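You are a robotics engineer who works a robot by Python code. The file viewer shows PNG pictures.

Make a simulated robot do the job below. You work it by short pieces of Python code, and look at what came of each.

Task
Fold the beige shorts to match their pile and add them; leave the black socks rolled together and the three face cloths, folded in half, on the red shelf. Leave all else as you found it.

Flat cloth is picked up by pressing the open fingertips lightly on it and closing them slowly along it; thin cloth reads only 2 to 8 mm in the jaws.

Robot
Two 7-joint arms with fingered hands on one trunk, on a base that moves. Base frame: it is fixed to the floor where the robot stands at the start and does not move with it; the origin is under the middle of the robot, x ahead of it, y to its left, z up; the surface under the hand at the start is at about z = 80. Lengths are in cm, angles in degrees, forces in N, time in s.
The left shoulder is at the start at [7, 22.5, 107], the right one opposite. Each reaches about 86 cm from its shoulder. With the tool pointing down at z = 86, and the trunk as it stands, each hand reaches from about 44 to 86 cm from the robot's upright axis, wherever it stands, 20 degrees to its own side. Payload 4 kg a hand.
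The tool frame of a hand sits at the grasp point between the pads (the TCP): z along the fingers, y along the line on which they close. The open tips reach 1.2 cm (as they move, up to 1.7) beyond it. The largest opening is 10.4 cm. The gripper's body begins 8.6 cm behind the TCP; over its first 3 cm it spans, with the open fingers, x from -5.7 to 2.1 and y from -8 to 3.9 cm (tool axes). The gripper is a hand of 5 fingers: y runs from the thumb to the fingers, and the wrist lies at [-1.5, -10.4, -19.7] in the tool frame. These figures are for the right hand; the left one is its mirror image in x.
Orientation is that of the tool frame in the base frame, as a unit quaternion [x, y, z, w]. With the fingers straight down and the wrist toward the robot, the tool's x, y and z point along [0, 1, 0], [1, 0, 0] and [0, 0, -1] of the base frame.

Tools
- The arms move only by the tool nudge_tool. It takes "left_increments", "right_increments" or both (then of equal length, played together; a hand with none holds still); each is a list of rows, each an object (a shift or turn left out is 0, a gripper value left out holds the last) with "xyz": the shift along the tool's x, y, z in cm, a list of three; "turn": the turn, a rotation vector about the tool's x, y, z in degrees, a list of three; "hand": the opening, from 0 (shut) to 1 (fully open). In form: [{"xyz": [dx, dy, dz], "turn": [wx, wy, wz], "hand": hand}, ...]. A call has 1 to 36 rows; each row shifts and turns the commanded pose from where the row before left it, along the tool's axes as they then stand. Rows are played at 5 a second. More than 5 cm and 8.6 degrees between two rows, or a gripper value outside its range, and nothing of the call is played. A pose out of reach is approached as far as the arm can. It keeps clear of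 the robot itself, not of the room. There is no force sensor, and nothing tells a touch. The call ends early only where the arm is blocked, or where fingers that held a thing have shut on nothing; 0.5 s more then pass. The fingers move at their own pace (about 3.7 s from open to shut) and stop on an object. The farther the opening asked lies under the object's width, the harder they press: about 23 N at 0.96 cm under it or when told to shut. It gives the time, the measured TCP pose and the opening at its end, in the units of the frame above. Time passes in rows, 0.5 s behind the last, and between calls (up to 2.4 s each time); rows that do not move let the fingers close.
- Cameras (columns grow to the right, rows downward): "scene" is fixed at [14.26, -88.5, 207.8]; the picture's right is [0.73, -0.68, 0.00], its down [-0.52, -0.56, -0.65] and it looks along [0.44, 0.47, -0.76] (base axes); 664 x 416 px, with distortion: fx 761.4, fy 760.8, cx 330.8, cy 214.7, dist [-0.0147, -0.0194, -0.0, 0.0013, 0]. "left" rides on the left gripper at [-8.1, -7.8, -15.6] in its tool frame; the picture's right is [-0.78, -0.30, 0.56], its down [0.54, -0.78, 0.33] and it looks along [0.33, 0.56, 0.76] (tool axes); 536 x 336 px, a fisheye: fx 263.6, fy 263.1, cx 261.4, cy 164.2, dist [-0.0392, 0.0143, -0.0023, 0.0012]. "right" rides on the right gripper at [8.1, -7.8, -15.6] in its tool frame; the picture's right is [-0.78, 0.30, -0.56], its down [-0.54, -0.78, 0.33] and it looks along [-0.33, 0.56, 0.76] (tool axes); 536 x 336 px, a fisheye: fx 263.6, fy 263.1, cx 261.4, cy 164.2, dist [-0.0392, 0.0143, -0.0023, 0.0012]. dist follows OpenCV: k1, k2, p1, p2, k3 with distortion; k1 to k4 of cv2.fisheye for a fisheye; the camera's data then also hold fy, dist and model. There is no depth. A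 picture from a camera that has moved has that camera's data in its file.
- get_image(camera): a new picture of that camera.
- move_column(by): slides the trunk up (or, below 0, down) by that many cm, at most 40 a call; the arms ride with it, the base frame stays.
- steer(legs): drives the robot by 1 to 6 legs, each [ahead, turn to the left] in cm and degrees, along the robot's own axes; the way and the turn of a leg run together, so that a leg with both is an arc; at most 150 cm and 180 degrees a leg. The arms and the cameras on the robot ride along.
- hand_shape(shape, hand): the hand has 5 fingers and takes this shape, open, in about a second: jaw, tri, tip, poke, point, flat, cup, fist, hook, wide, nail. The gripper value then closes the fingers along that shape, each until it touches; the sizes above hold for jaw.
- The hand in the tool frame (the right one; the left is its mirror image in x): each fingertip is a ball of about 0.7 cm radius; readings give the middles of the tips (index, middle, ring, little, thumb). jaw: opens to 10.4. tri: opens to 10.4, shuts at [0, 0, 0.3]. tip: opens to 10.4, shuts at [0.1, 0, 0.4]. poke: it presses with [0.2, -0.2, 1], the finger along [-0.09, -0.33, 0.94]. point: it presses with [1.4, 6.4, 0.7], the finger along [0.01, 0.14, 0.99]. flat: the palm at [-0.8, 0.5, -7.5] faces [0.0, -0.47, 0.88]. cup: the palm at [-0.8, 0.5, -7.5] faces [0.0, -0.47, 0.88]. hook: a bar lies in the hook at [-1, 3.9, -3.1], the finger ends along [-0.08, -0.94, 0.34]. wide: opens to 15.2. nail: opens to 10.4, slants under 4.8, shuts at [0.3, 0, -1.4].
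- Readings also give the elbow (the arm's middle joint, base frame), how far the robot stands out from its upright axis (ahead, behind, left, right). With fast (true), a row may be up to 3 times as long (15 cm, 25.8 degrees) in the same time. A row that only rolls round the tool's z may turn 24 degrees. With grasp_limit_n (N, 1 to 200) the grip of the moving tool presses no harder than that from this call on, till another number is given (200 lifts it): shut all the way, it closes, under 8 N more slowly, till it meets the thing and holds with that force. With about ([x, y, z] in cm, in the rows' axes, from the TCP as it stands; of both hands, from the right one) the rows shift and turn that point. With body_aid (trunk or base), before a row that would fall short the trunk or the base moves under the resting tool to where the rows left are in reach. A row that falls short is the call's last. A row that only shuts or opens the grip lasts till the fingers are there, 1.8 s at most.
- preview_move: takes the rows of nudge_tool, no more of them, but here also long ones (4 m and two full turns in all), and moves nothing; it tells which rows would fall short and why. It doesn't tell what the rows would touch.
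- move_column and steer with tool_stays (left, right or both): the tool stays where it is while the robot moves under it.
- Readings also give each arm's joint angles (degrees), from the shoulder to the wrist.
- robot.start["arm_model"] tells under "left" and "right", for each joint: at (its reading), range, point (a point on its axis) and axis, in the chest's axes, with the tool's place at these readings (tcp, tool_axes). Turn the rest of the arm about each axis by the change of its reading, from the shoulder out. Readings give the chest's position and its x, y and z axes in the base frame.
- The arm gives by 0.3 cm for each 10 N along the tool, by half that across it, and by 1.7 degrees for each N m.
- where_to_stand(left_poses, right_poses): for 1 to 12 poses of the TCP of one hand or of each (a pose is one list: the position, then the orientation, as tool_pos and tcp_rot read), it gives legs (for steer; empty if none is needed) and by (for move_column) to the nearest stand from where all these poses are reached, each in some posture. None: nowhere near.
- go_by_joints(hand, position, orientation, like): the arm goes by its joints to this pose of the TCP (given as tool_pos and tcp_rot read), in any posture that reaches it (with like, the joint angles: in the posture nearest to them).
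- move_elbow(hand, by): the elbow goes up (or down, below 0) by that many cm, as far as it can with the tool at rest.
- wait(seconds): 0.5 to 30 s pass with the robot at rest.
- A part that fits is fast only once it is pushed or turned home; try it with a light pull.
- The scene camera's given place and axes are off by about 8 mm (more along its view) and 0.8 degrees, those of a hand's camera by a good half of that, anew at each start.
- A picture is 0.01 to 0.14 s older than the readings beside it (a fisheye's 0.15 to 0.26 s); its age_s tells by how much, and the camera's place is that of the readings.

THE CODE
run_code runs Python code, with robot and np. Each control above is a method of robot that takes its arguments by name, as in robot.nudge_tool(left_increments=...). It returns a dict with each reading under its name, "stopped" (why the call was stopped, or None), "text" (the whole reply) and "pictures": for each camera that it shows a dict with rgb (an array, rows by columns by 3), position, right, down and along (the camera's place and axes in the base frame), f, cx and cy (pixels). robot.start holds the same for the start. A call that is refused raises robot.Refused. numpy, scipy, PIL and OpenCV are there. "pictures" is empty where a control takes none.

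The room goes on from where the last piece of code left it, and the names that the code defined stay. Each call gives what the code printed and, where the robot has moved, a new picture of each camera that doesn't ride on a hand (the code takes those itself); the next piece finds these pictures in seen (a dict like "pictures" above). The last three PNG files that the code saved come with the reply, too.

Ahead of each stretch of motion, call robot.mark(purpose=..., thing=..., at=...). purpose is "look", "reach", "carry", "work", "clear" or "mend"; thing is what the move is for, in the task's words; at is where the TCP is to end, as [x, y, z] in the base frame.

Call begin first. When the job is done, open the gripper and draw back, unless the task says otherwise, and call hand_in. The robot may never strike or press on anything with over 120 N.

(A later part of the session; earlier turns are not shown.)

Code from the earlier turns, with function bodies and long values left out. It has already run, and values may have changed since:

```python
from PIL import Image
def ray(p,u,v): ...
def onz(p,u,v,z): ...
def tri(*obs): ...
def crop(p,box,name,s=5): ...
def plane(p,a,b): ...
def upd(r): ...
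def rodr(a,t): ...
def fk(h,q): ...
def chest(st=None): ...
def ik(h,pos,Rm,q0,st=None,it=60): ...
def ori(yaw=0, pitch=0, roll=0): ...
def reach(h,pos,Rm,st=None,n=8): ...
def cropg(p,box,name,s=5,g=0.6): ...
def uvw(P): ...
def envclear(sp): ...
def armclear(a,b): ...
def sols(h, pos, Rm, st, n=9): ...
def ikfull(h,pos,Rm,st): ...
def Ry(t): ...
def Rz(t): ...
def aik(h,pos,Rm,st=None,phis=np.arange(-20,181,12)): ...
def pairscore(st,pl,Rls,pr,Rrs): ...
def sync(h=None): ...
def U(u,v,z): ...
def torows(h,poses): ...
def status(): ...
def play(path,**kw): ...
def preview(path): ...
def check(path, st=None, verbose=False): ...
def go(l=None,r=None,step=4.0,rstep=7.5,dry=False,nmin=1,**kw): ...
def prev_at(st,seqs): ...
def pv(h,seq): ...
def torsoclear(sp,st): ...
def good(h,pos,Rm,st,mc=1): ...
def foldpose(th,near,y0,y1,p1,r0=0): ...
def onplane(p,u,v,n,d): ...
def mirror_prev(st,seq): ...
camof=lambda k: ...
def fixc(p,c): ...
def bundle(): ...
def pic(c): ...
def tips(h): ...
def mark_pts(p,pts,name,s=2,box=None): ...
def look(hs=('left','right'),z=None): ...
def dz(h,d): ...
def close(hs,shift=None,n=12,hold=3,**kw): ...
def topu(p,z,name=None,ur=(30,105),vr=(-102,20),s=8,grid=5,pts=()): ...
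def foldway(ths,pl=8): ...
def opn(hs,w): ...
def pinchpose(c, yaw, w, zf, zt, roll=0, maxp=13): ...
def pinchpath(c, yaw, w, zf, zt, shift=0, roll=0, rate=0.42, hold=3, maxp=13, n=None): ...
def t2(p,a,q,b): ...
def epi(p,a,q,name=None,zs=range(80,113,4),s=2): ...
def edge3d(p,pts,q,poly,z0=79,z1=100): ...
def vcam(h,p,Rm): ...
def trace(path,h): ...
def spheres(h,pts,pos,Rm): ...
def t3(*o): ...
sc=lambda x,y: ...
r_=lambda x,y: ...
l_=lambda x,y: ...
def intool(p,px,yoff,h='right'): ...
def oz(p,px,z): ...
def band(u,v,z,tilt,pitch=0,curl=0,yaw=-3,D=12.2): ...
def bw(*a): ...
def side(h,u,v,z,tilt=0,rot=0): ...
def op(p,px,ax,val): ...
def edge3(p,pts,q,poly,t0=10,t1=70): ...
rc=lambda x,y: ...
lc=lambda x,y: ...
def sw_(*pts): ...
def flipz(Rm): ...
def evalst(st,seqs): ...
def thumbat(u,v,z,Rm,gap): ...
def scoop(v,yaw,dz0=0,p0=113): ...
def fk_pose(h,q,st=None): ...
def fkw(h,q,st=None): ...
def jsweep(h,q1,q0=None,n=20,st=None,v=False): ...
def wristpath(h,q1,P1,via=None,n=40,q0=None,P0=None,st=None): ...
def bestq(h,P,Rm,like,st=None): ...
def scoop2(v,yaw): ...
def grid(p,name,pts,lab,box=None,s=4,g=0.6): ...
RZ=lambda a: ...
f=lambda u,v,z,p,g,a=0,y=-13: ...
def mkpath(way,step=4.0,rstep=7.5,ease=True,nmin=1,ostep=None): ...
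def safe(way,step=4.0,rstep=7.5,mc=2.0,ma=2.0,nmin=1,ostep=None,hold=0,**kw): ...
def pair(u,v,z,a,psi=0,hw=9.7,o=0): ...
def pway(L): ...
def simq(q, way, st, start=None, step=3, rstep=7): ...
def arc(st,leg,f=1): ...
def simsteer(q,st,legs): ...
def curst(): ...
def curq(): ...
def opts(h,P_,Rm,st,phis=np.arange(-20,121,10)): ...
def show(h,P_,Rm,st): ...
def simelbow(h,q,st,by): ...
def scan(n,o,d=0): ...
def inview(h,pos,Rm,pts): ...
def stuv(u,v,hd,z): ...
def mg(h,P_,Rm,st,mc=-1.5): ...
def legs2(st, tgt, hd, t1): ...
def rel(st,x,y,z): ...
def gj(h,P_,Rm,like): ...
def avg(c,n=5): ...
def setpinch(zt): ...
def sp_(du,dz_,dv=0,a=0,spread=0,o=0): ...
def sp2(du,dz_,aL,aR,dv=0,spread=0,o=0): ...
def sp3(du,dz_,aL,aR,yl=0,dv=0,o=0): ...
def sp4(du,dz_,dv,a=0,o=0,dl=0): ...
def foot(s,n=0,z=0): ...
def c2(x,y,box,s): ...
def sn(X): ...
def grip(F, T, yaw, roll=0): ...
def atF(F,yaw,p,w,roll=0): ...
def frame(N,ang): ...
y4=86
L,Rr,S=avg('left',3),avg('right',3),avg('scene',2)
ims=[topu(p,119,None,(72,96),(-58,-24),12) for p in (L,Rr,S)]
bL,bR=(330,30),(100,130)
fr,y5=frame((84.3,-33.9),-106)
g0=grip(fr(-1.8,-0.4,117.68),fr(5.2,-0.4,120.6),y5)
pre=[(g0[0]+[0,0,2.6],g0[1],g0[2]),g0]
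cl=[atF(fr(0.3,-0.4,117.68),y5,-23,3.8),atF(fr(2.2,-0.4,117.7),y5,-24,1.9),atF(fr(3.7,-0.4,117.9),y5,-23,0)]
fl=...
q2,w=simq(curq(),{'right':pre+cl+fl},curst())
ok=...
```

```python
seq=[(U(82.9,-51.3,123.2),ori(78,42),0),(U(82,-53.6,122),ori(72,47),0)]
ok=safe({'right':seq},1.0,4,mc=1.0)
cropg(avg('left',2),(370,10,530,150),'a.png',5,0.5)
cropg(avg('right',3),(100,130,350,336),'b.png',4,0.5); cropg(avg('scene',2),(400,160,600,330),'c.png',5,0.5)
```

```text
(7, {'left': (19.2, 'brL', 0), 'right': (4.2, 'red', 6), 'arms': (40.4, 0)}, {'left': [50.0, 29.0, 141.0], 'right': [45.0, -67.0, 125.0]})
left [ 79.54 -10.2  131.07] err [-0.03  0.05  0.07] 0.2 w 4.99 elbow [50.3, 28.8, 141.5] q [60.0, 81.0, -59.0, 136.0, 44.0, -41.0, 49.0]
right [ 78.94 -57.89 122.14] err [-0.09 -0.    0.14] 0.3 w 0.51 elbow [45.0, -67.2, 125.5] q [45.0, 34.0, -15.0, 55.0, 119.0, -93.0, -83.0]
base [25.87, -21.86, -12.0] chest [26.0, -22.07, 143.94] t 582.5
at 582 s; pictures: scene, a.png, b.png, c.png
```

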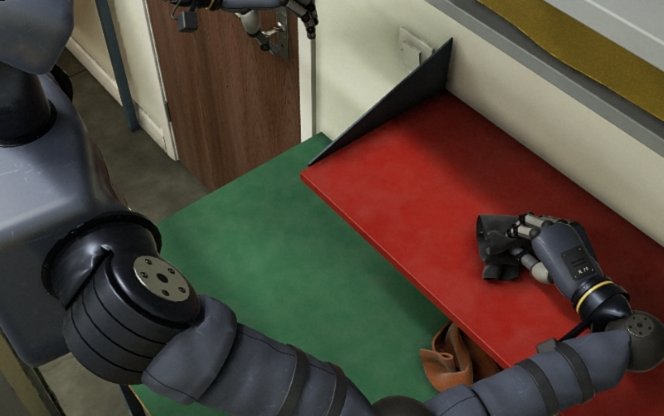

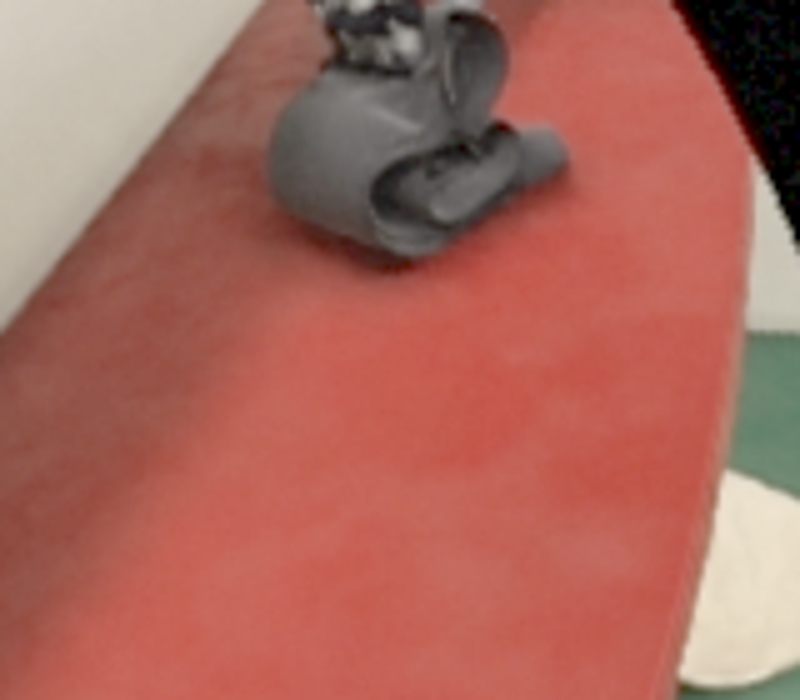

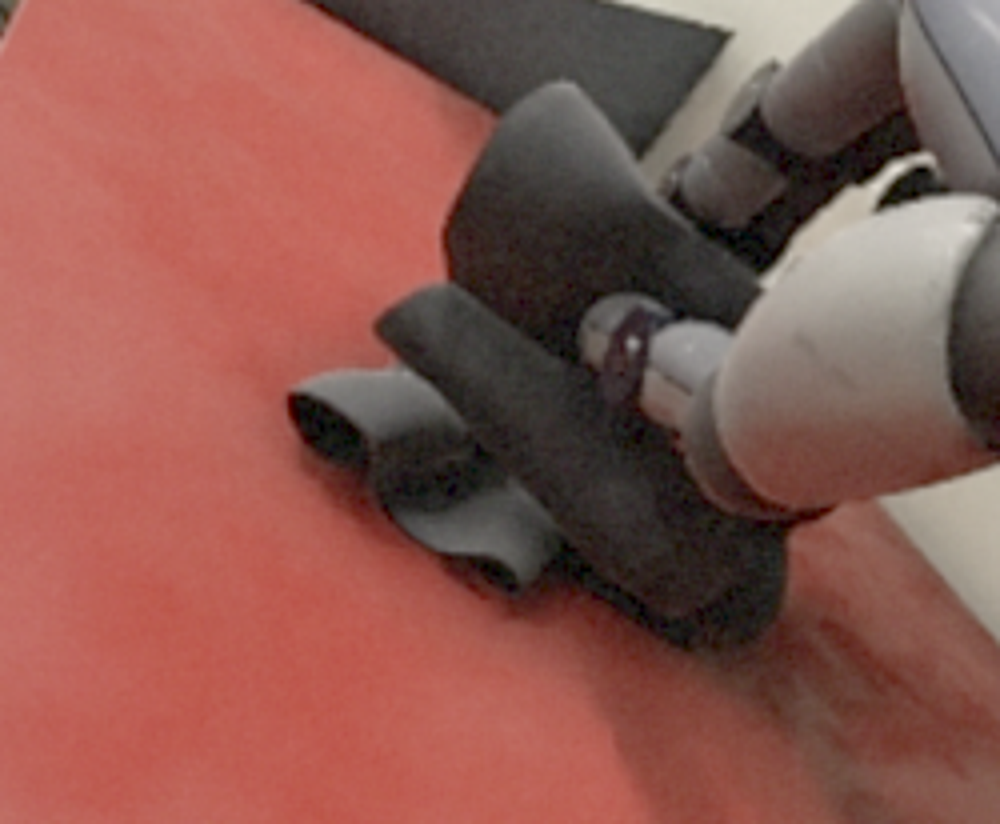

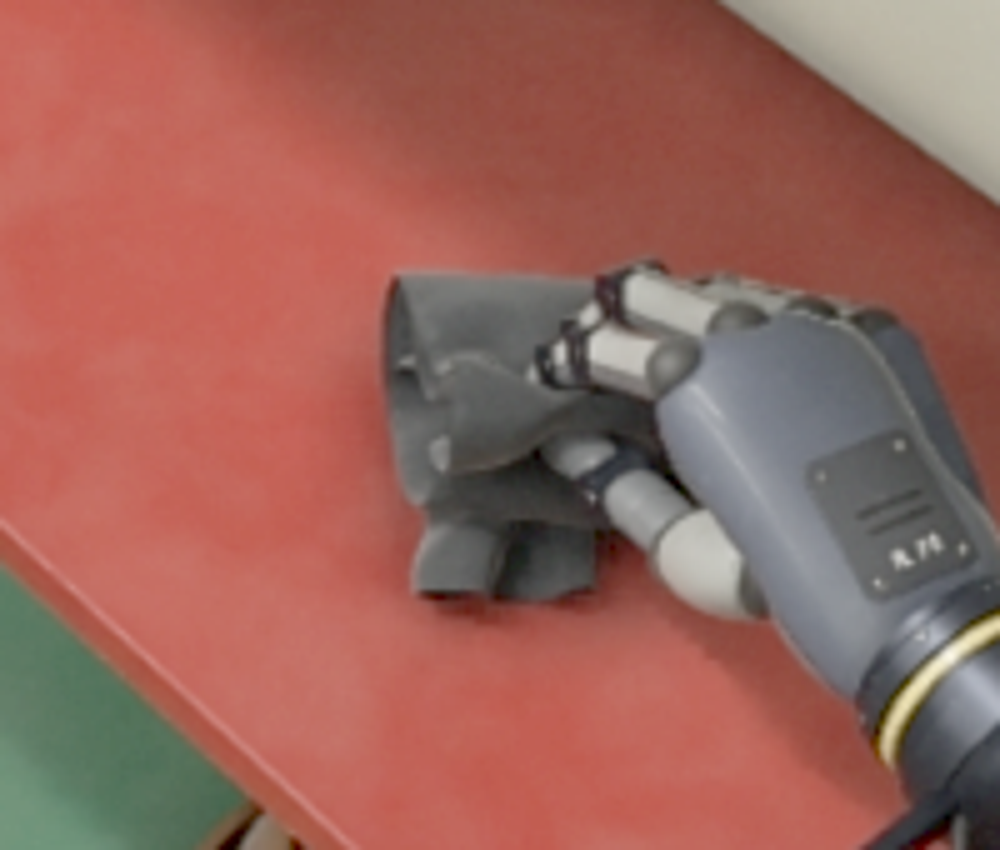

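```python
robot.mark(purpose='clear',thing='black socks',at=[float(x) for x in U(78,-55,127)])
seq=[(U(81.6,-54.7,121.6),ori(70,46),0),(U(81.4,-55.3,122.2),ori(70,45),2.4),(U(80.7,-57.2,124),ori(68,42),3.8),(U(79,-57.5,127),ori(52,30),5.5),(U(79,-54,127),ori(35,22),6.5)]
q2,w=simq(curq(),{'right':seq},curst()); print(w,q2['right'].round())
ok=safe({'right':seq},1.6,6,mc=1.5,ostep=0.5)
L,Rr,S=avg('left',4),avg('right',4),avg('scene',4)
cropg(L,(400,10,510,90),'a.png',9,0.5); cropg(Rr,(80,130,330,336),'b.png',4,0.5); cropg(S,(450,190,570,300),'c.png',8,0.5)
```

```text
{'left': (19.3, 'torso', 0), 'left_lim': (8, 0), 'right': (3.9, 'red', 0), 'right_lim': (23, 0), 'arms': (41.3, 0)} [ 35.  55. -20. 105.  87. -59. -23.]
(17, {'left': (19.2, 'brL', 0), 'right': (3.9, 'red', 1), 'arms': (41.2, 0)}, {'left': [51.0, 29.0, 141.0], 'right': [35.0, -74.0, 129.0]})
left [ 79.53 -10.24 131.07] err [-0.04  0.01  0.07] 0.1 w 4.99 elbow [50.3, 28.8, 141.5] q [60.0, 81.0, -59.0, 136.0, 44.0, -41.0, 49.0]
right [ 75.9  -58.15 127.03] err [-0.11 -0.02  0.03] 0.3 w 6.47 elbow [34.8, -74.3, 129.1] q [34.0, 56.0, -19.0, 106.0, 86.0, -60.0, -22.0]
base [25.87, -21.86, -12.0] chest [25.99, -22.1, 143.95] t 587.1
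at 587 s; pictures: scene, a.png, b.png, c.png
```

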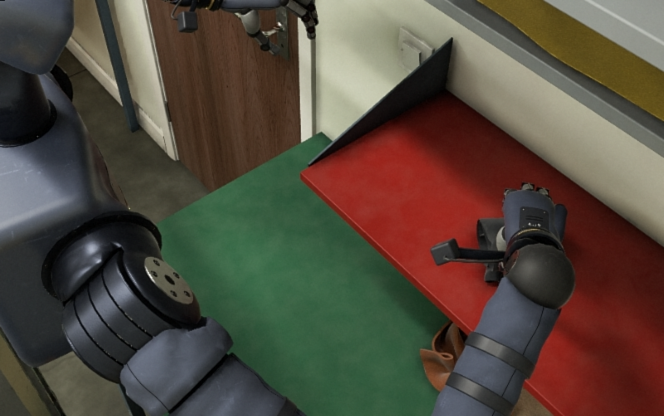

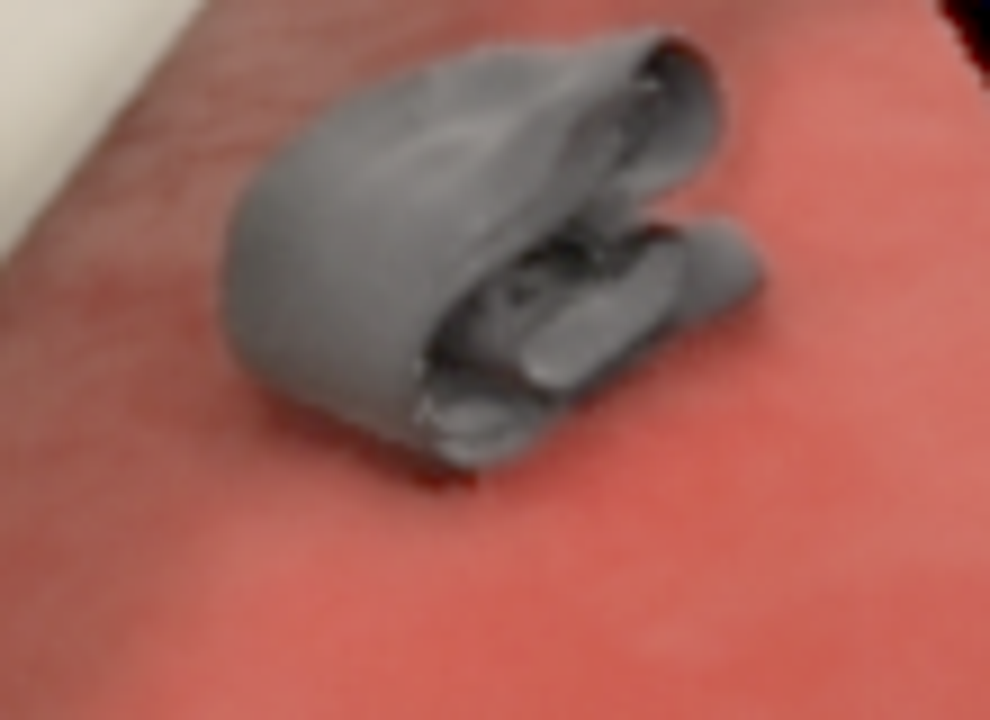

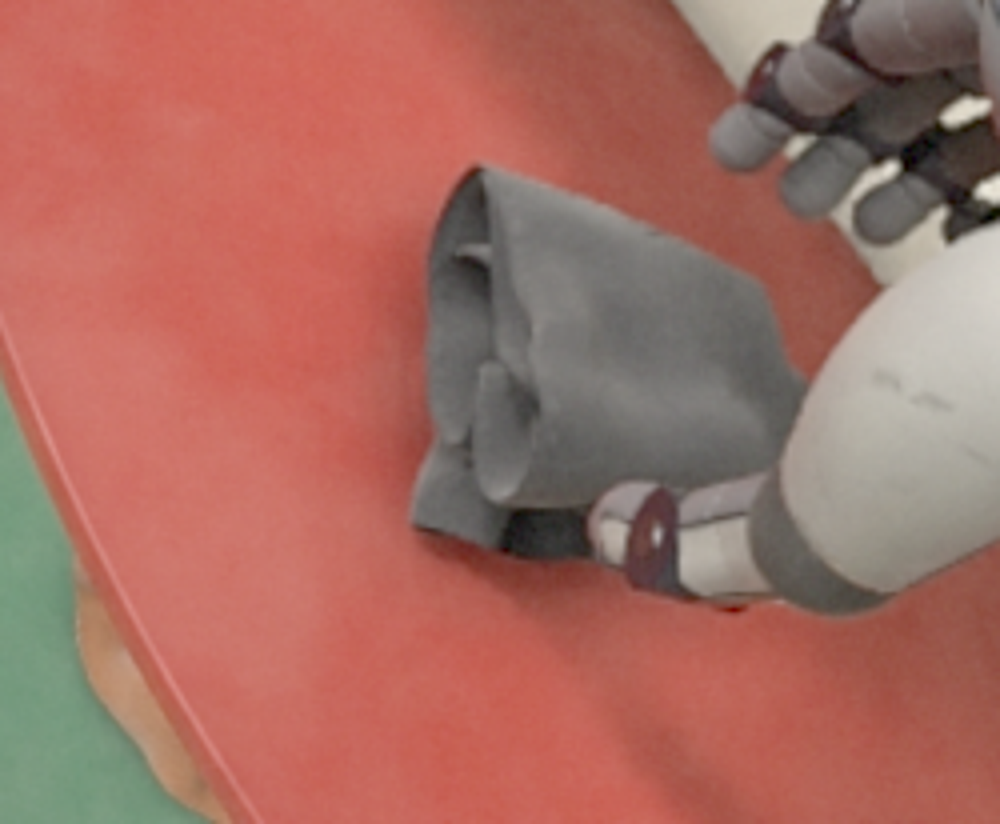

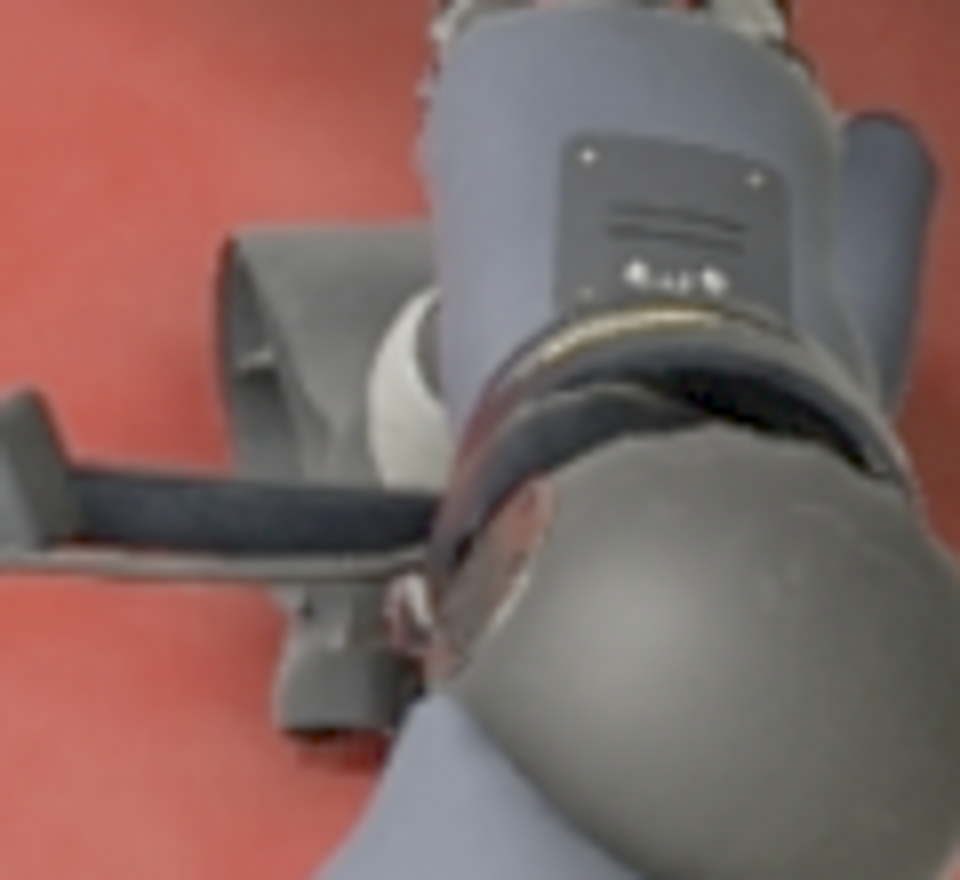

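```python
bL,bR=(400,10),(80,130)
for n,a,b in [('nose front',(718,90),(503,503)),('nose top',(660,35),(532,440)),('rear',(418,400),(480,168)),('rear bottom',(480,468),(430,290)),('low lobe',(690,250),(455,444)),('cuff',(765,275),(413,525)),('dent',(575,250),(485,365)),('rear far',(228,260),(765,290))]:
    X,e=t2(L,c2(*a,bL,9),Rr,c2(*b,bR,4)); print(n,X,e)
ims=[topu(p,120,None,(72,96),(-64,-40),16) for p in (L,Rr,S)]
Image.fromarray((255*(np.hstack(ims)/255.)**0.5).astype(np.uint8)).save('c.png')
```

```text
nose front [ 77.2 -54.4 121.4] 0.11
nose top [ 77.8 -53.6 122.9] 0.25
rear [ 83.8 -45.9 119.5] 0.22
rear bottom [ 83.2 -47.5 116.5] 0.44
low lobe [ 78.7 -52.4 118.9] 0.02
cuff [ 77.4 -53.6 117.6] 0.08
dent [ 80.7 -51.1 119.6] 0.29
rear far [ 90.5 -52.7 120.2] 0.31
at 587 s; pictures: c.png
```

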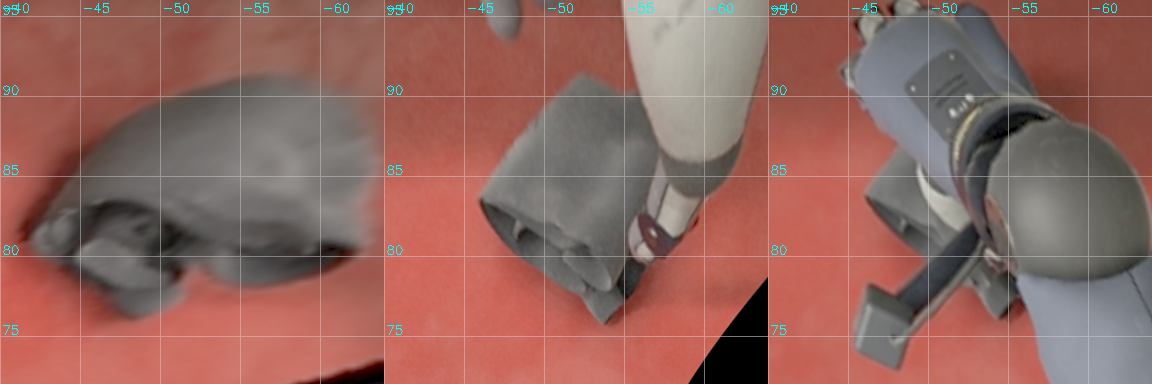

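```python
fr,y6=frame((81.2,-56.0),-118)   # s>0 is ahead of the flap's nose
g0=grip(fr(-3.3,0,124.0),fr(1.6,0,120.6),y6); print(g0[2],y6,np.degrees(np.arcsin(g0[1][2,1])))
robot.mark(purpose='mend',thing='black socks',at=[float(x) for x in g0[0]])
ok=safe({'right':[(g0[0]+(fr(1.5,0,2.5)-fr(0,0,0)),g0[1],g0[2]+0.5),g0]},1.5,6,mc=1.5,ostep=0.5)
print([uvw(t).round(1).tolist() for t in tips('right')])
L,Rr,S=avg('left',4),avg('right',4),avg('scene',4)
cropg(L,(400,0,510,90),'a.png',9,0.5); cropg(Rr,(120,130,370,336),'b.png',4,0.5); cropg(S,(450,190,570,300),'c.png',8,0.5)
```

```text
4.464059020499384 58.95 36.171349255740566
(8, {'left': (19.2, 'brL', 0), 'right': (6.1, 'red', 7), 'arms': (42.0, 6)}, {'left': [50.0, 29.0, 141.0], 'right': [40.0, -70.0, 125.0]})
left [ 79.52 -10.24 131.08] err [-0.05  0.01  0.08] 0.1 w 4.99 elbow [50.3, 28.8, 141.5] q [60.0, 81.0, -59.0, 136.0, 44.0, -41.0, 49.0]
right [ 78.34 -59.7  122.61] err [-0.12 -0.05  0.  ] 0.1 w 4.49 elbow [40.0, -70.2, 125.3] q [37.0, 42.0, -15.0, 74.0, 112.0, -77.0, -68.0]
base [25.87, -21.86, -12.0] chest [25.98, -22.1, 143.95] t 589.4
[[82.1, -52.9, 124.0], [83.5, -53.7, 124.0], [85.0, -54.6, 124.4], [86.0, -55.8, 125.5], [80.4, -57.4, 120.6]]
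at 589 s; pictures: scene, a.png, b.png, c.png
```

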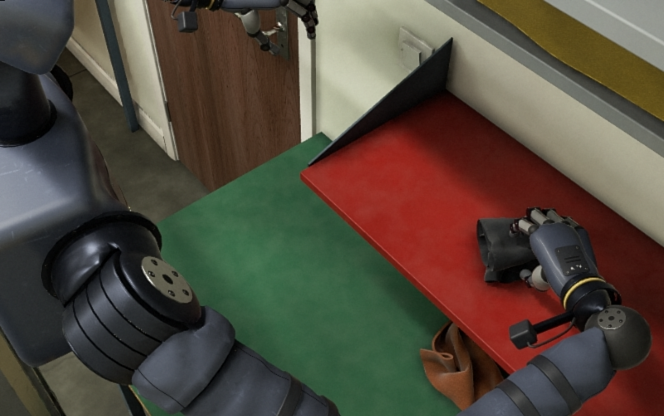

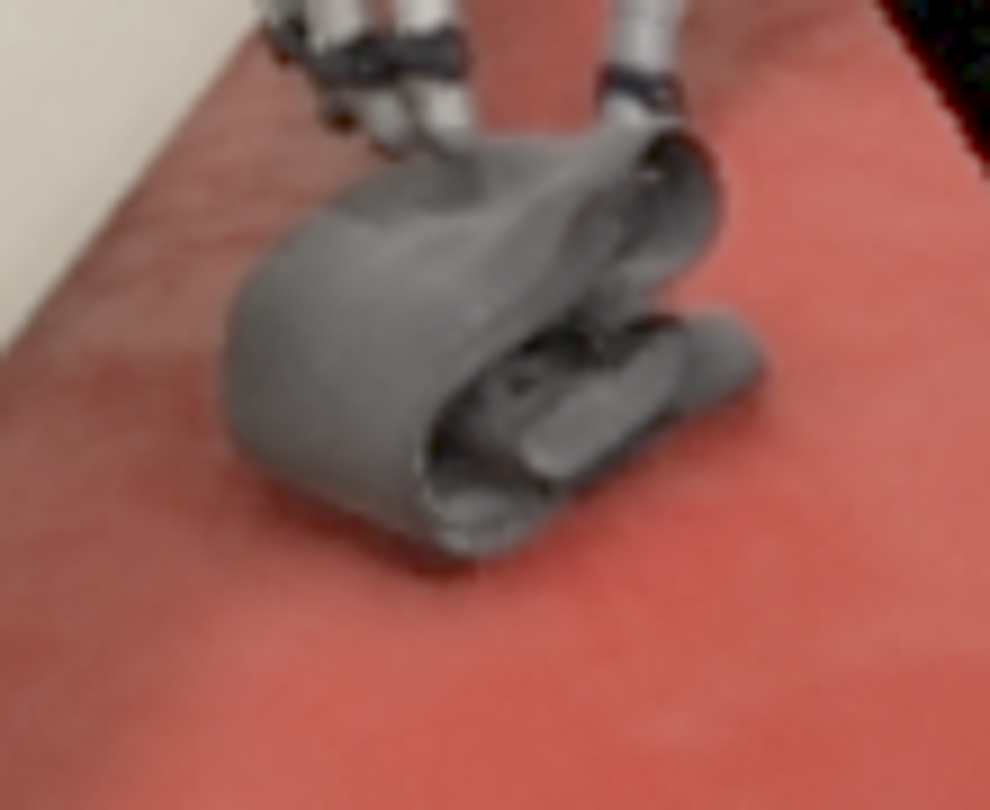

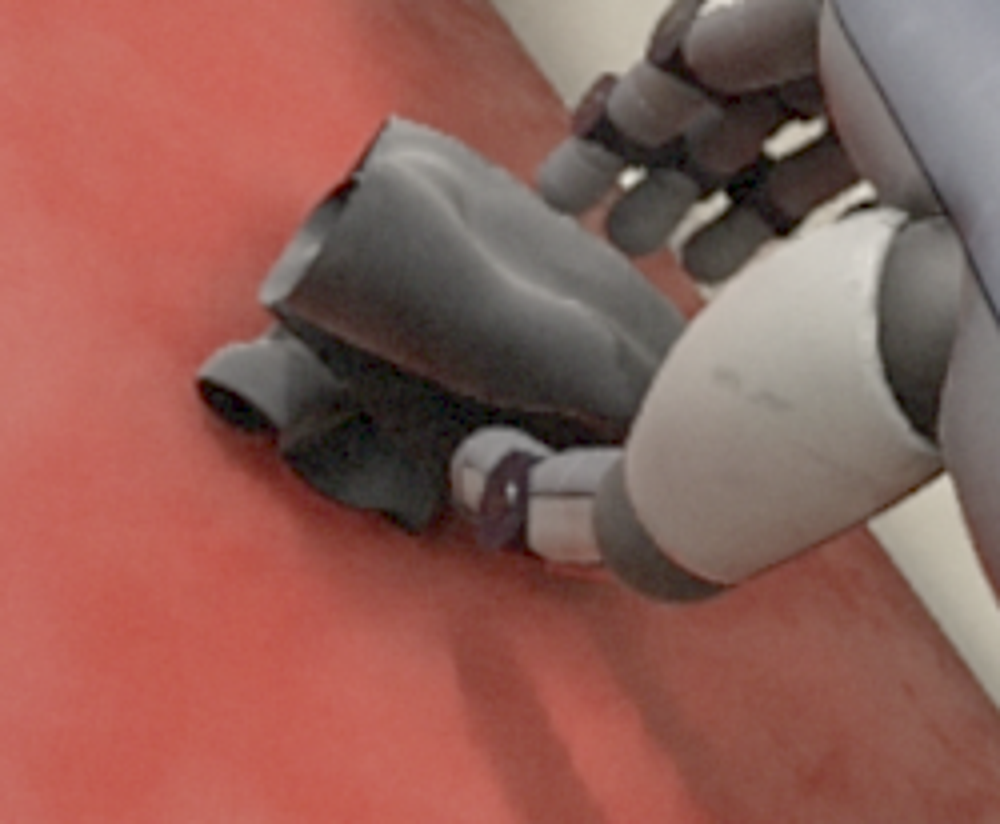

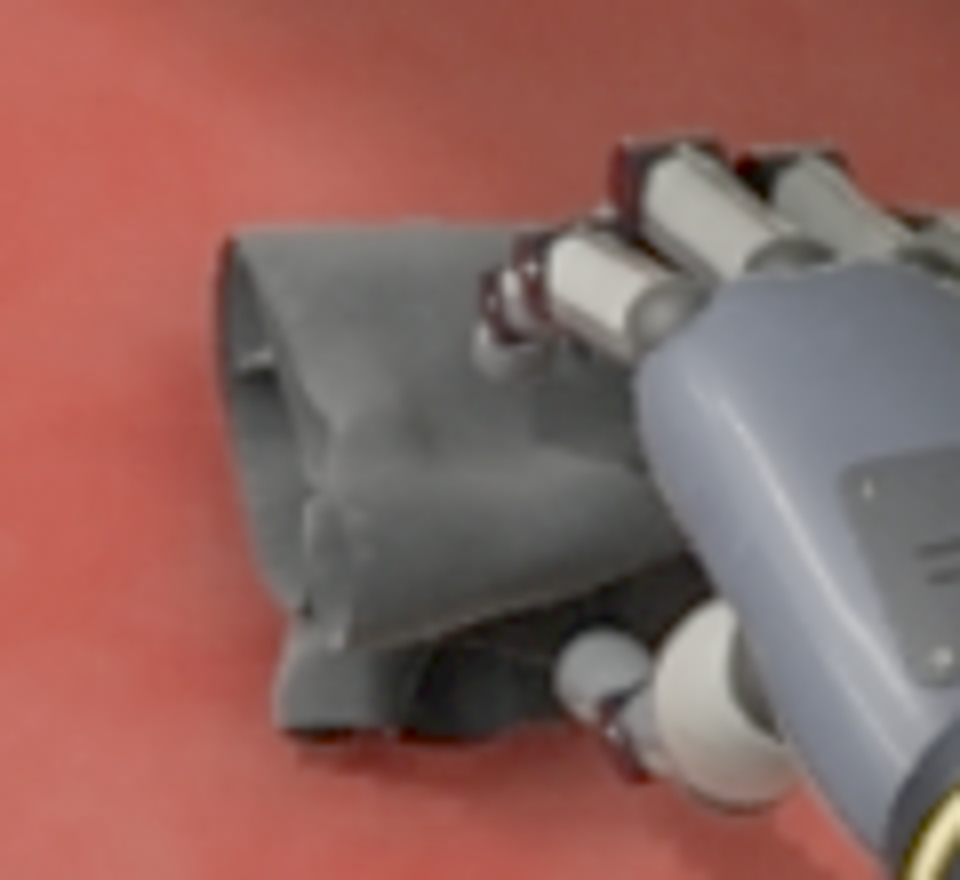

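```python
cl=[grip(fr(-3.7,0,123.6),fr(-0.6,0,120.7),y6),grip(fr(-3.6,0,122.8),fr(-1.7,0,120.8),y6),(fr(-2.6,0,121.7),ori(y6,45),0)]
ok=safe({'right':cl},0.6,4,mc=1,ostep=0.45,hold=2)
cropg(avg('right',3),(120,130,370,336),'a.png',4,0.5)
if ok:
    seq=[(fr(-4.5,0,124),ori(y6,32),0),(fr(-8.5,0,125),ori(y6,12),0),(fr(-12.5,0,123.5),ori(y6,-6),0)]
    ok=safe({'right':seq},1.2,5,mc=1)
    L,Rr=avg('left',4),avg('right',4)
    cropg(L,(370,0,510,120),'b.png',7,0.5); cropg(Rr,(100,130,350,336),'c.png',4,0.5)
```

```text
(12, {'left': (19.2, 'brL', 0), 'right': (3.9, 'red', 7), 'arms': (41.4, 7)}, {'left': [50.0, 29.0, 141.0], 'right': [40.0, -68.0, 123.0]})
left [ 79.52 -10.22 131.08] err [-0.05  0.03  0.08] 0.1 w 4.99 elbow [50.3, 28.8, 141.5] q [60.0, 81.0, -59.0, 136.0, 44.0, -41.0, 49.0]
right [ 79.34 -58.04 121.75] err [-0.11 -0.03  0.05] 0.1 w 0.66 elbow [40.4, -68.1, 123.0] q [34.0, 37.0, -11.0, 71.0, 116.0, -76.0, -75.0]
base [25.87, -21.86, -12.0] chest [25.97, -22.09, 143.95] t 592.6
(12, {'left': (19.2, 'brL', 0), 'right': (4.8, 'red', 0), 'arms': (34.8, 11)}, {'left': [50.0, 29.0, 141.0], 'right': [53.0, -65.0, 134.0]})
left [ 79.52 -10.23 131.08] err [-0.05  0.02  0.08] 0.1 w 4.99 elbow [50.4, 28.8, 141.4] q [60.0, 81.0, -59.0, 136.0, 44.0, -41.0, 49.0]
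right [ 84.41 -49.64 123.45] err [-0.14 -0.11 -0.05] 0.3 w 0.23 elbow [53.1, -64.9, 133.8] q [68.0, 27.0, -47.0, 71.0, 78.0, -87.0, -38.0]
base [25.87, -21.86, -12.0] chest [25.98, -22.09, 143.93] t 595.5
at 596 s; pictures: scene, a.png, b.png, c.png
```

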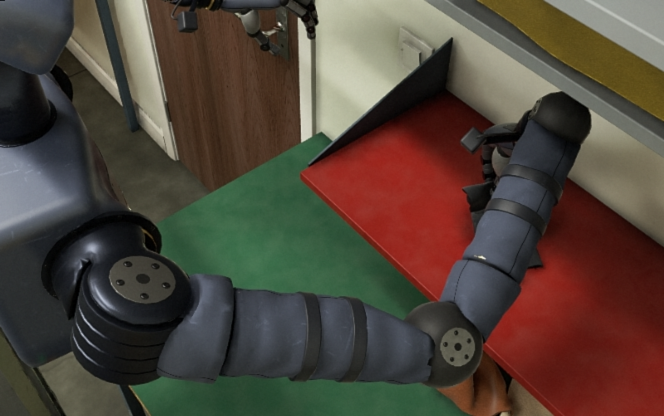

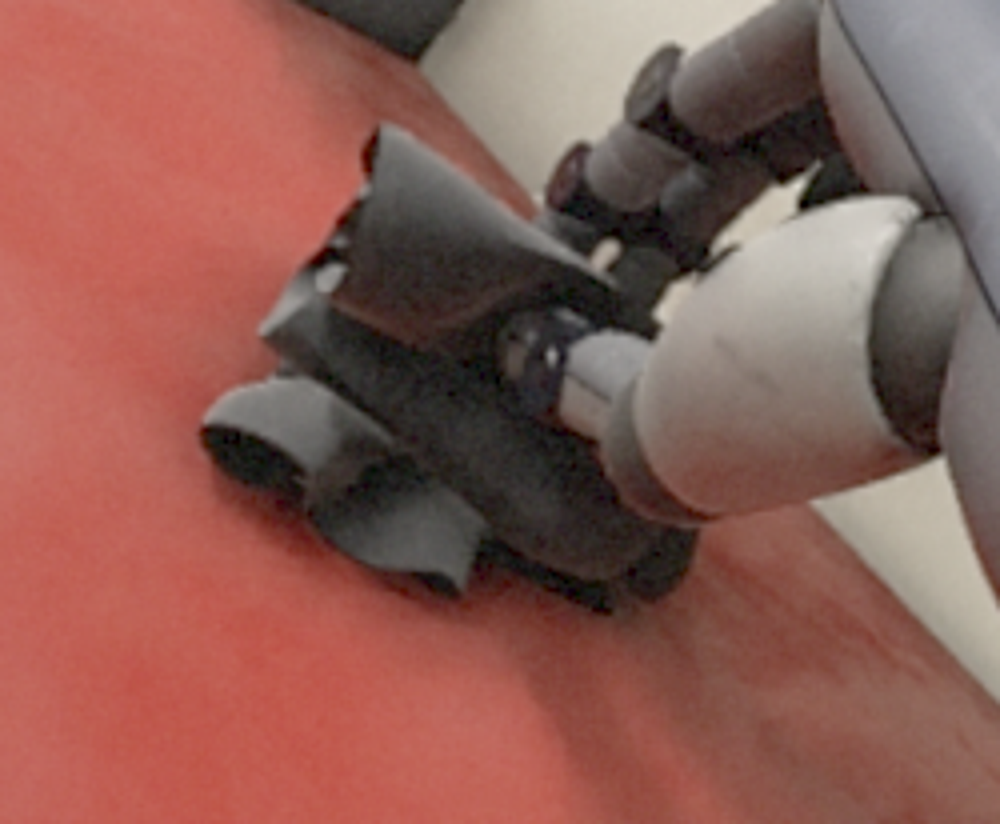

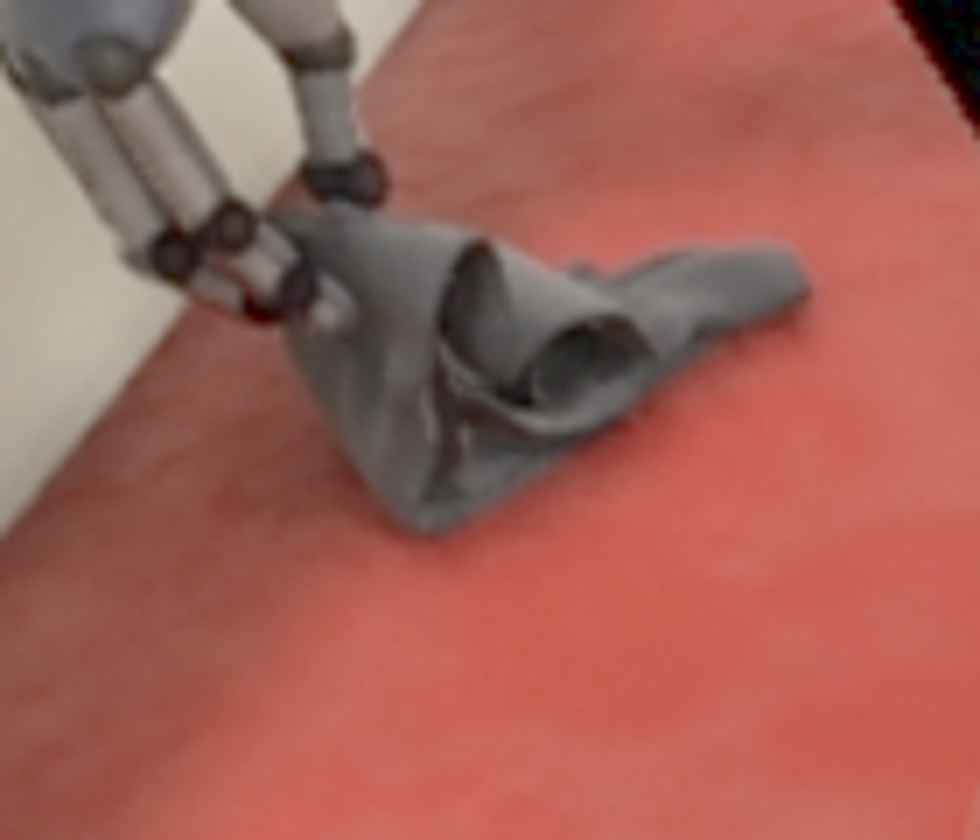

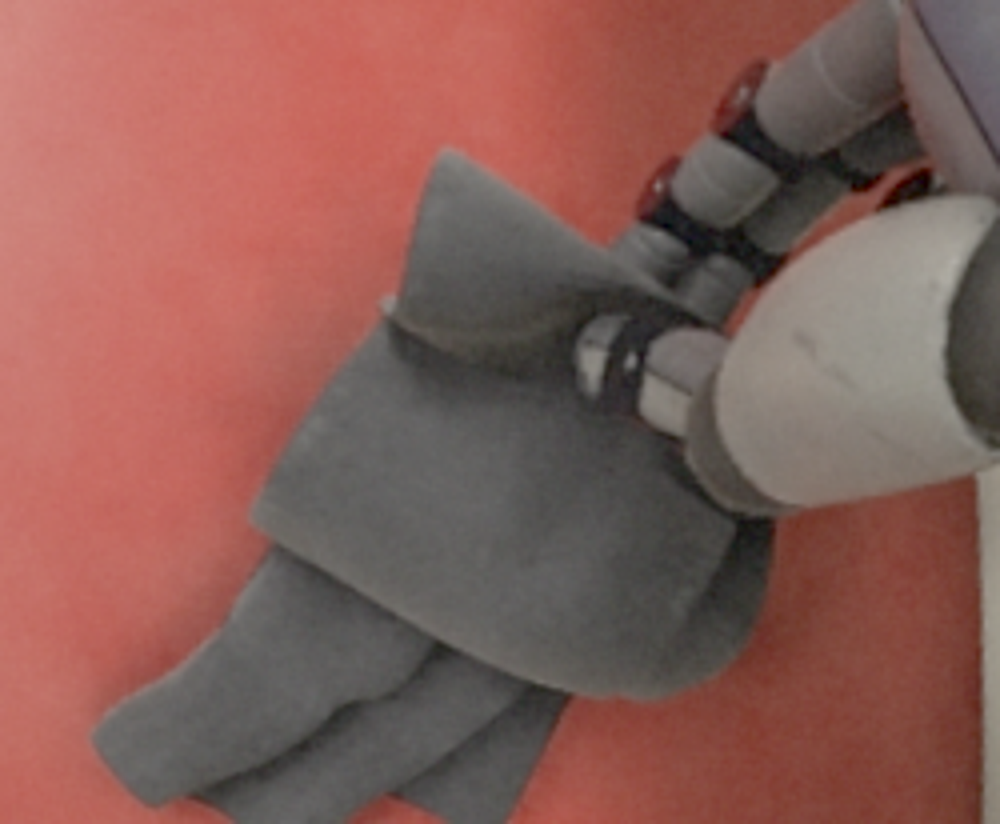

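```python
seq=[(fr(-15,0,121.5),ori(y6,-14),0),(fr(-16.3,0,119.4),ori(y6,-16),0),(fr(-16.8,0,119.8),ori(y6,-16),2.4),(fr(-18,0,122),ori(y6,-14),3.8),(fr(-16.5,0,126),ori(y6,-10),4.8),(fr(-12,0,126),ori(y6,-14),5)]
q2,w=simq(curq(),{'right':seq},curst()); print(w,q2['right'].round())
ok=safe({'right':seq},1.4,5,mc=1,ostep=0.5)
L,Rr=avg('left',4),avg('right',4)
cropg(L,(360,10,510,130),'b.png',7,0.5); cropg(Rr,(80,130,330,336),'a.png',4,0.5)
ims=[topu(p,119.5,None,(74,100),(-62,-32),16) for p in (L,Rr)]
Image.fromarray((255*(np.hstack(ims)/255.)**0.5).astype(np.uint8)).save('c.png')
```

```text
{'left': (19.3, 'torso', 0), 'left_lim': (8, 0), 'right': (4.7, 'red', 2), 'right_lim': (21, 7), 'arms': (29.9, 3)} [ 74.  24. -50.  66.  76. -94. -36.]
(20, {'left': (19.2, 'brL', 0), 'right': (4.4, 'red', 4), 'arms': (29.8, 11)}, {'left': [50.0, 29.0, 141.0], 'right': [55.0, -64.0, 137.0]})
left [ 79.53 -10.21 131.07] err [-0.04  0.04  0.07] 0.1 w 4.99 elbow [50.3, 28.8, 141.5] q [60.0, 81.0, -59.0, 136.0, 44.0, -41.0, 49.0]
right [ 84.16 -50.04 125.97] err [-0.13 -0.08 -0.03] 0.3 w 4.91 elbow [54.8, -63.7, 136.6] q [74.0, 25.0, -50.0, 68.0, 76.0, -94.0, -36.0]
base [25.87, -21.86, -12.0] chest [25.99, -22.08, 143.98] t 600.2
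at 600 s; pictures: scene, b.png, a.png, c.png
```

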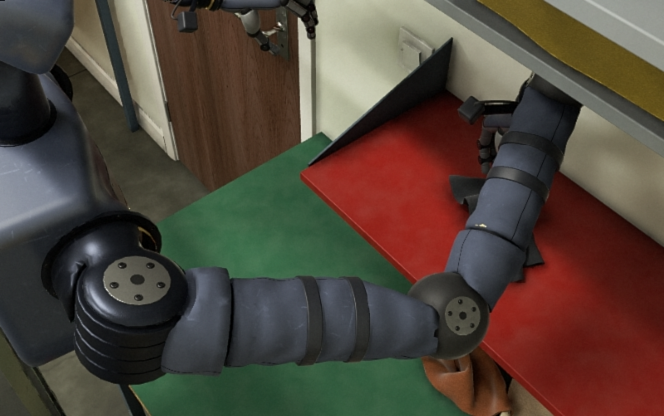

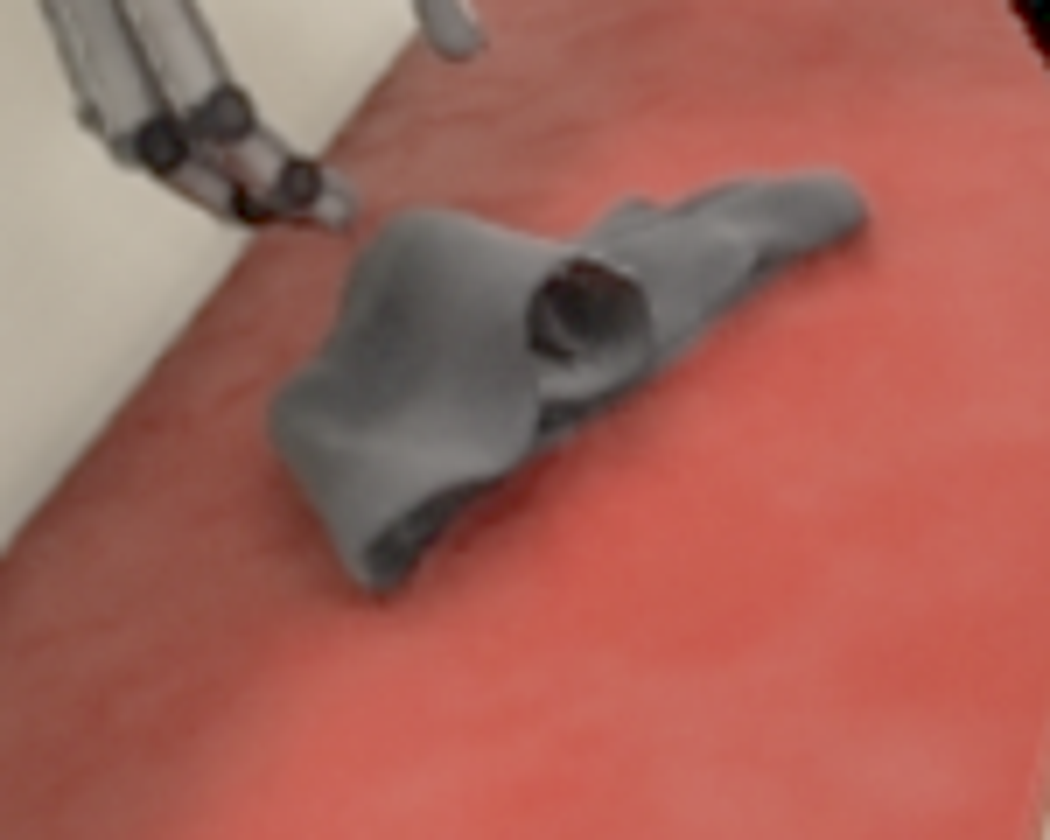

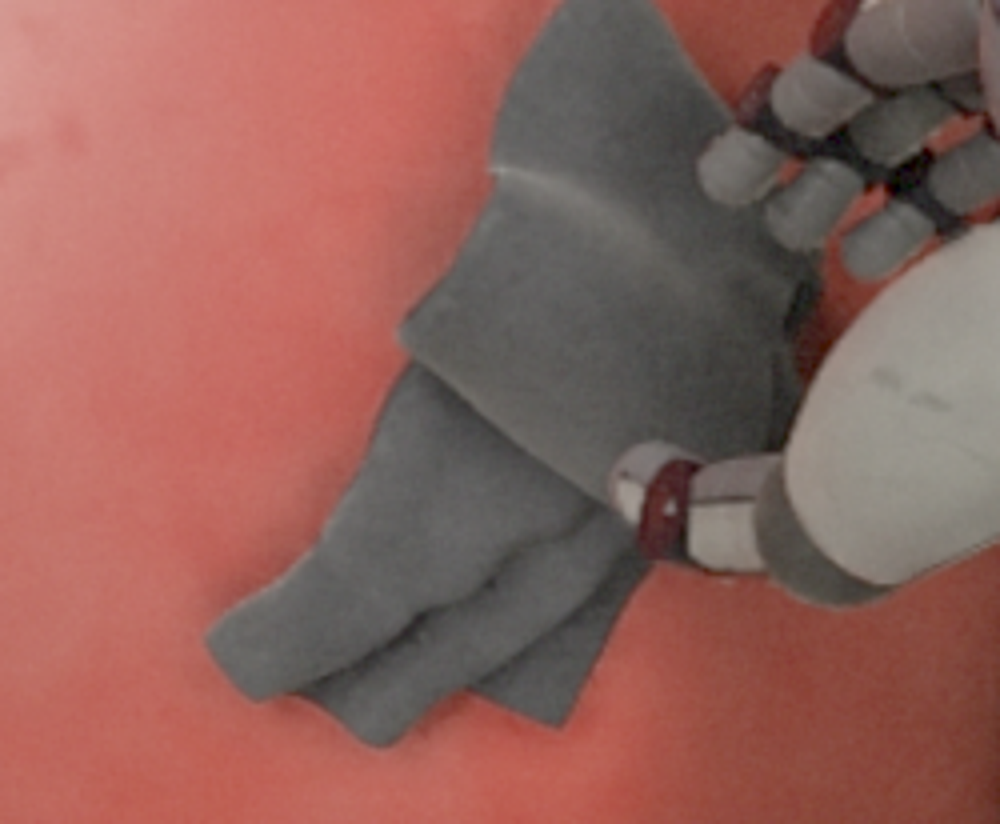

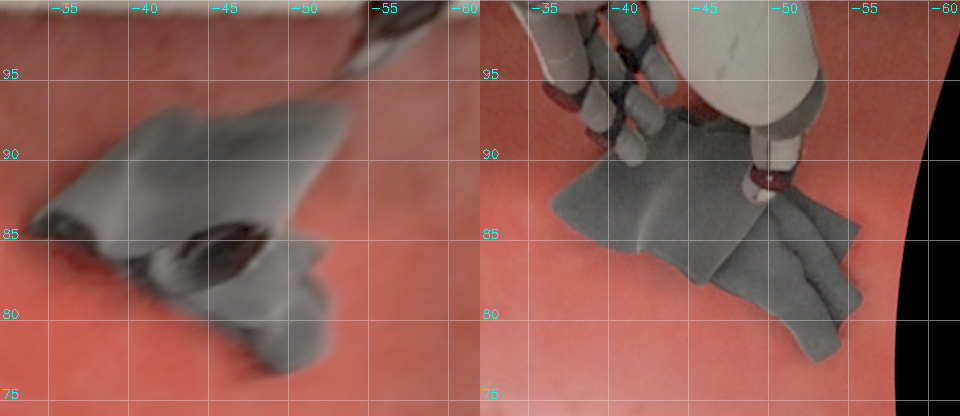

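```python
bL,bR=(360,10),(80,130)
for n,a,b in [('core front near',(645,295),(400,335)),('valley near',(535,440),(492,168)),('cuff near',(866,215),(205,643)),('core top near',(585,258),(445,280))]:
    X,e=t2(L,c2(*a,bL,7),Rr,c2(*b,bR,4)); print(n,X,e)
for b in [(400,335),(500,425),(610,505)]: print(op(Rr,c2(*b,bR,4),2,120.6))
for b in [(492,168),(600,200),(700,280)]: print('valley',op(Rr,c2(*b,bR,4),2,119))
for b in [(205,643),(260,700),(385,745),(470,690),(562,727)]: print('cuff',op(Rr,c2(*b,bR,4),2,117.8))
for a in [(585,258),(500,232),(415,210)]: print('top',op(L,c2(*a,bL,7),2,122.2))
for a in [(380,590),(275,420)]: print('nose',op(L,c2(*a,bL,7),2,118.3))
```

```text
core front near [ 82.3 -45.8 119.7] 0.04
valley near [ 84.7 -41.7 118.2] 0.12
cuff near [ 77.6 -53.6 117.7] 0.22
core top near [ 82.9 -44.6 121.5] 0.06
[ 82.  -45.8 120.6]
[ 84.3 -47.7 120.6]
[ 86.9 -49.7 120.6]
valley [ 84.4 -41.8 119. ]
valley [ 87.2 -42.4 119. ]
valley [ 90.  -44.3 119. ]
cuff [ 77.4 -53.7 117.8]
cuff [ 78.6 -55.2 117.8]
cuff [ 81.7 -56.6 117.8]
cuff [ 84.  -55.2 117.8]
cuff [ 86.5 -56.5 117.8]
top [ 82.2 -43.1 122.2]
top [ 85.3 -45.1 122.2]
top [ 88.8 -47.3 122.2]
nose [ 87.  -35.4 118.3]
nose [ 94.1 -43.6 118.3]
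at 600 s; pictures: none, as the robot has not moved
```

```python
fr,y7=frame((86.8,-46.4),-124)
g0=grip(fr(-3.3,0,119.0),fr(2.9,0,121.5),y7); print(g0[2],y7)
pre=[(g0[0]+[0,0,2.6],g0[1],g0[2]),g0]
cl=[grip(fr(-2.0,0,119.1),fr(1.8,0,121.0),y7),(fr(0,0,120.3),ori(y7,-25),0)]
tw=[(fr(-0.7,0,121.2),ori(y7,5),0),(fr(-1.8,0,121.1),ori(y7,32),0),(fr(-2.6,0,120.6),ori(y7,50),0)]
q2,w=simq(curq(),{'right':pre+cl+tw},curst()); print(w,q2['right'].round())
robot.mark(purpose='work',thing='black socks',at=[float(x) for x in tw[-1][0]])
ok=safe({'right':pre},1.3,5,mc=0.8,ostep=0.5)
if ok: ok=safe({'right':cl},0.6,4,mc=0.8,ostep=0.45,hold=2)
cropg(avg('left',3),(360,10,510,130),'a.png',6,0.5)
if ok: ok=safe({'right':tw},1.0,6,mc=0.8)
cropg(avg('left',3),(360,10,510,130),'b.png',6,0.5); cropg(avg('right',3),(100,130,350,336),'c.png',4,0.5)
```

```text
5.185057965343317 52.95
{'left': (19.3, 'torso', 0), 'left_lim': (8, 0), 'right': (2.4, 'red', 14), 'right_lim': (21, 0), 'arms': (32.6, 2)} [ 35.  27. -17.  72. 111. -60. -75.]
(6, {'left': (19.2, 'brL', 0), 'right': (5.3, 'red', 5), 'arms': (32.9, 4)}, {'left': [50.0, 29.0, 141.0], 'right': [55.0, -63.0, 135.0]})
left [ 79.52 -10.21 131.07] err [-0.05  0.04  0.07] 0.1 w 4.99 elbow [50.3, 28.8, 141.5] q [60.0, 81.0, -59.0, 136.0, 44.0, -41.0, 49.0]
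right [ 84.28 -50.75 120.58] err [-0.15 -0.09  0.02] 0.3 w 5.03 elbow [55.1, -62.6, 135.1] q [71.0, 23.0, -55.0, 64.0, 70.0, -92.0, -31.0]
base [25.87, -21.86, -12.0] chest [25.98, -22.07, 143.98] t 601.9
(13, {'left': (19.2, 'brL', 0), 'right': (4.7, 'red', 6), 'arms': (31.9, 5)}, {'left': [50.0, 29.0, 141.0], 'right': [56.0, -62.0, 136.0]})
left [ 79.53 -10.2  131.07] err [-0.04  0.05  0.07] 0.1 w 4.99 elbow [50.3, 28.8, 141.5] q [60.0, 81.0, -59.0, 136.0, 44.0, -41.0, 49.0]
right [ 84.07 -51.   120.25] err [-0.14 -0.05 -0.05] 0.2 w 0.86 elbow [55.7, -61.8, 135.6] q [72.0, 21.0, -56.0, 62.0, 68.0, -95.0, -31.0]
base [25.87, -21.86, -12.0] chest [25.99, -22.06, 143.98] t 605.5
(14, {'left': (19.2, 'brL', 0), 'right': (2.3, 'red', 13), 'arms': (32.8, 0)}, {'left': [51.0, 29.0, 141.0], 'right': [43.0, -63.0, 121.0]})
left [ 79.52 -10.22 131.08] err [-0.05  0.03  0.08] 0.1 w 4.99 elbow [50.3, 28.8, 141.5] q [60.0, 81.0, -59.0, 136.0, 44.0, -41.0, 50.0]
right [ 85.65 -48.99 120.63] err [-0.12 -0.11  0.03] 0.3 w 0.66 elbow [43.3, -63.2, 120.5] q [34.0, 26.0, -16.0, 73.0, 110.0, -60.0, -74.0]
base [25.87, -21.86, -12.0] chest [25.98, -22.08, 144.03] t 609.6
at 610 s; pictures: scene, a.png, b.png, c.png
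```

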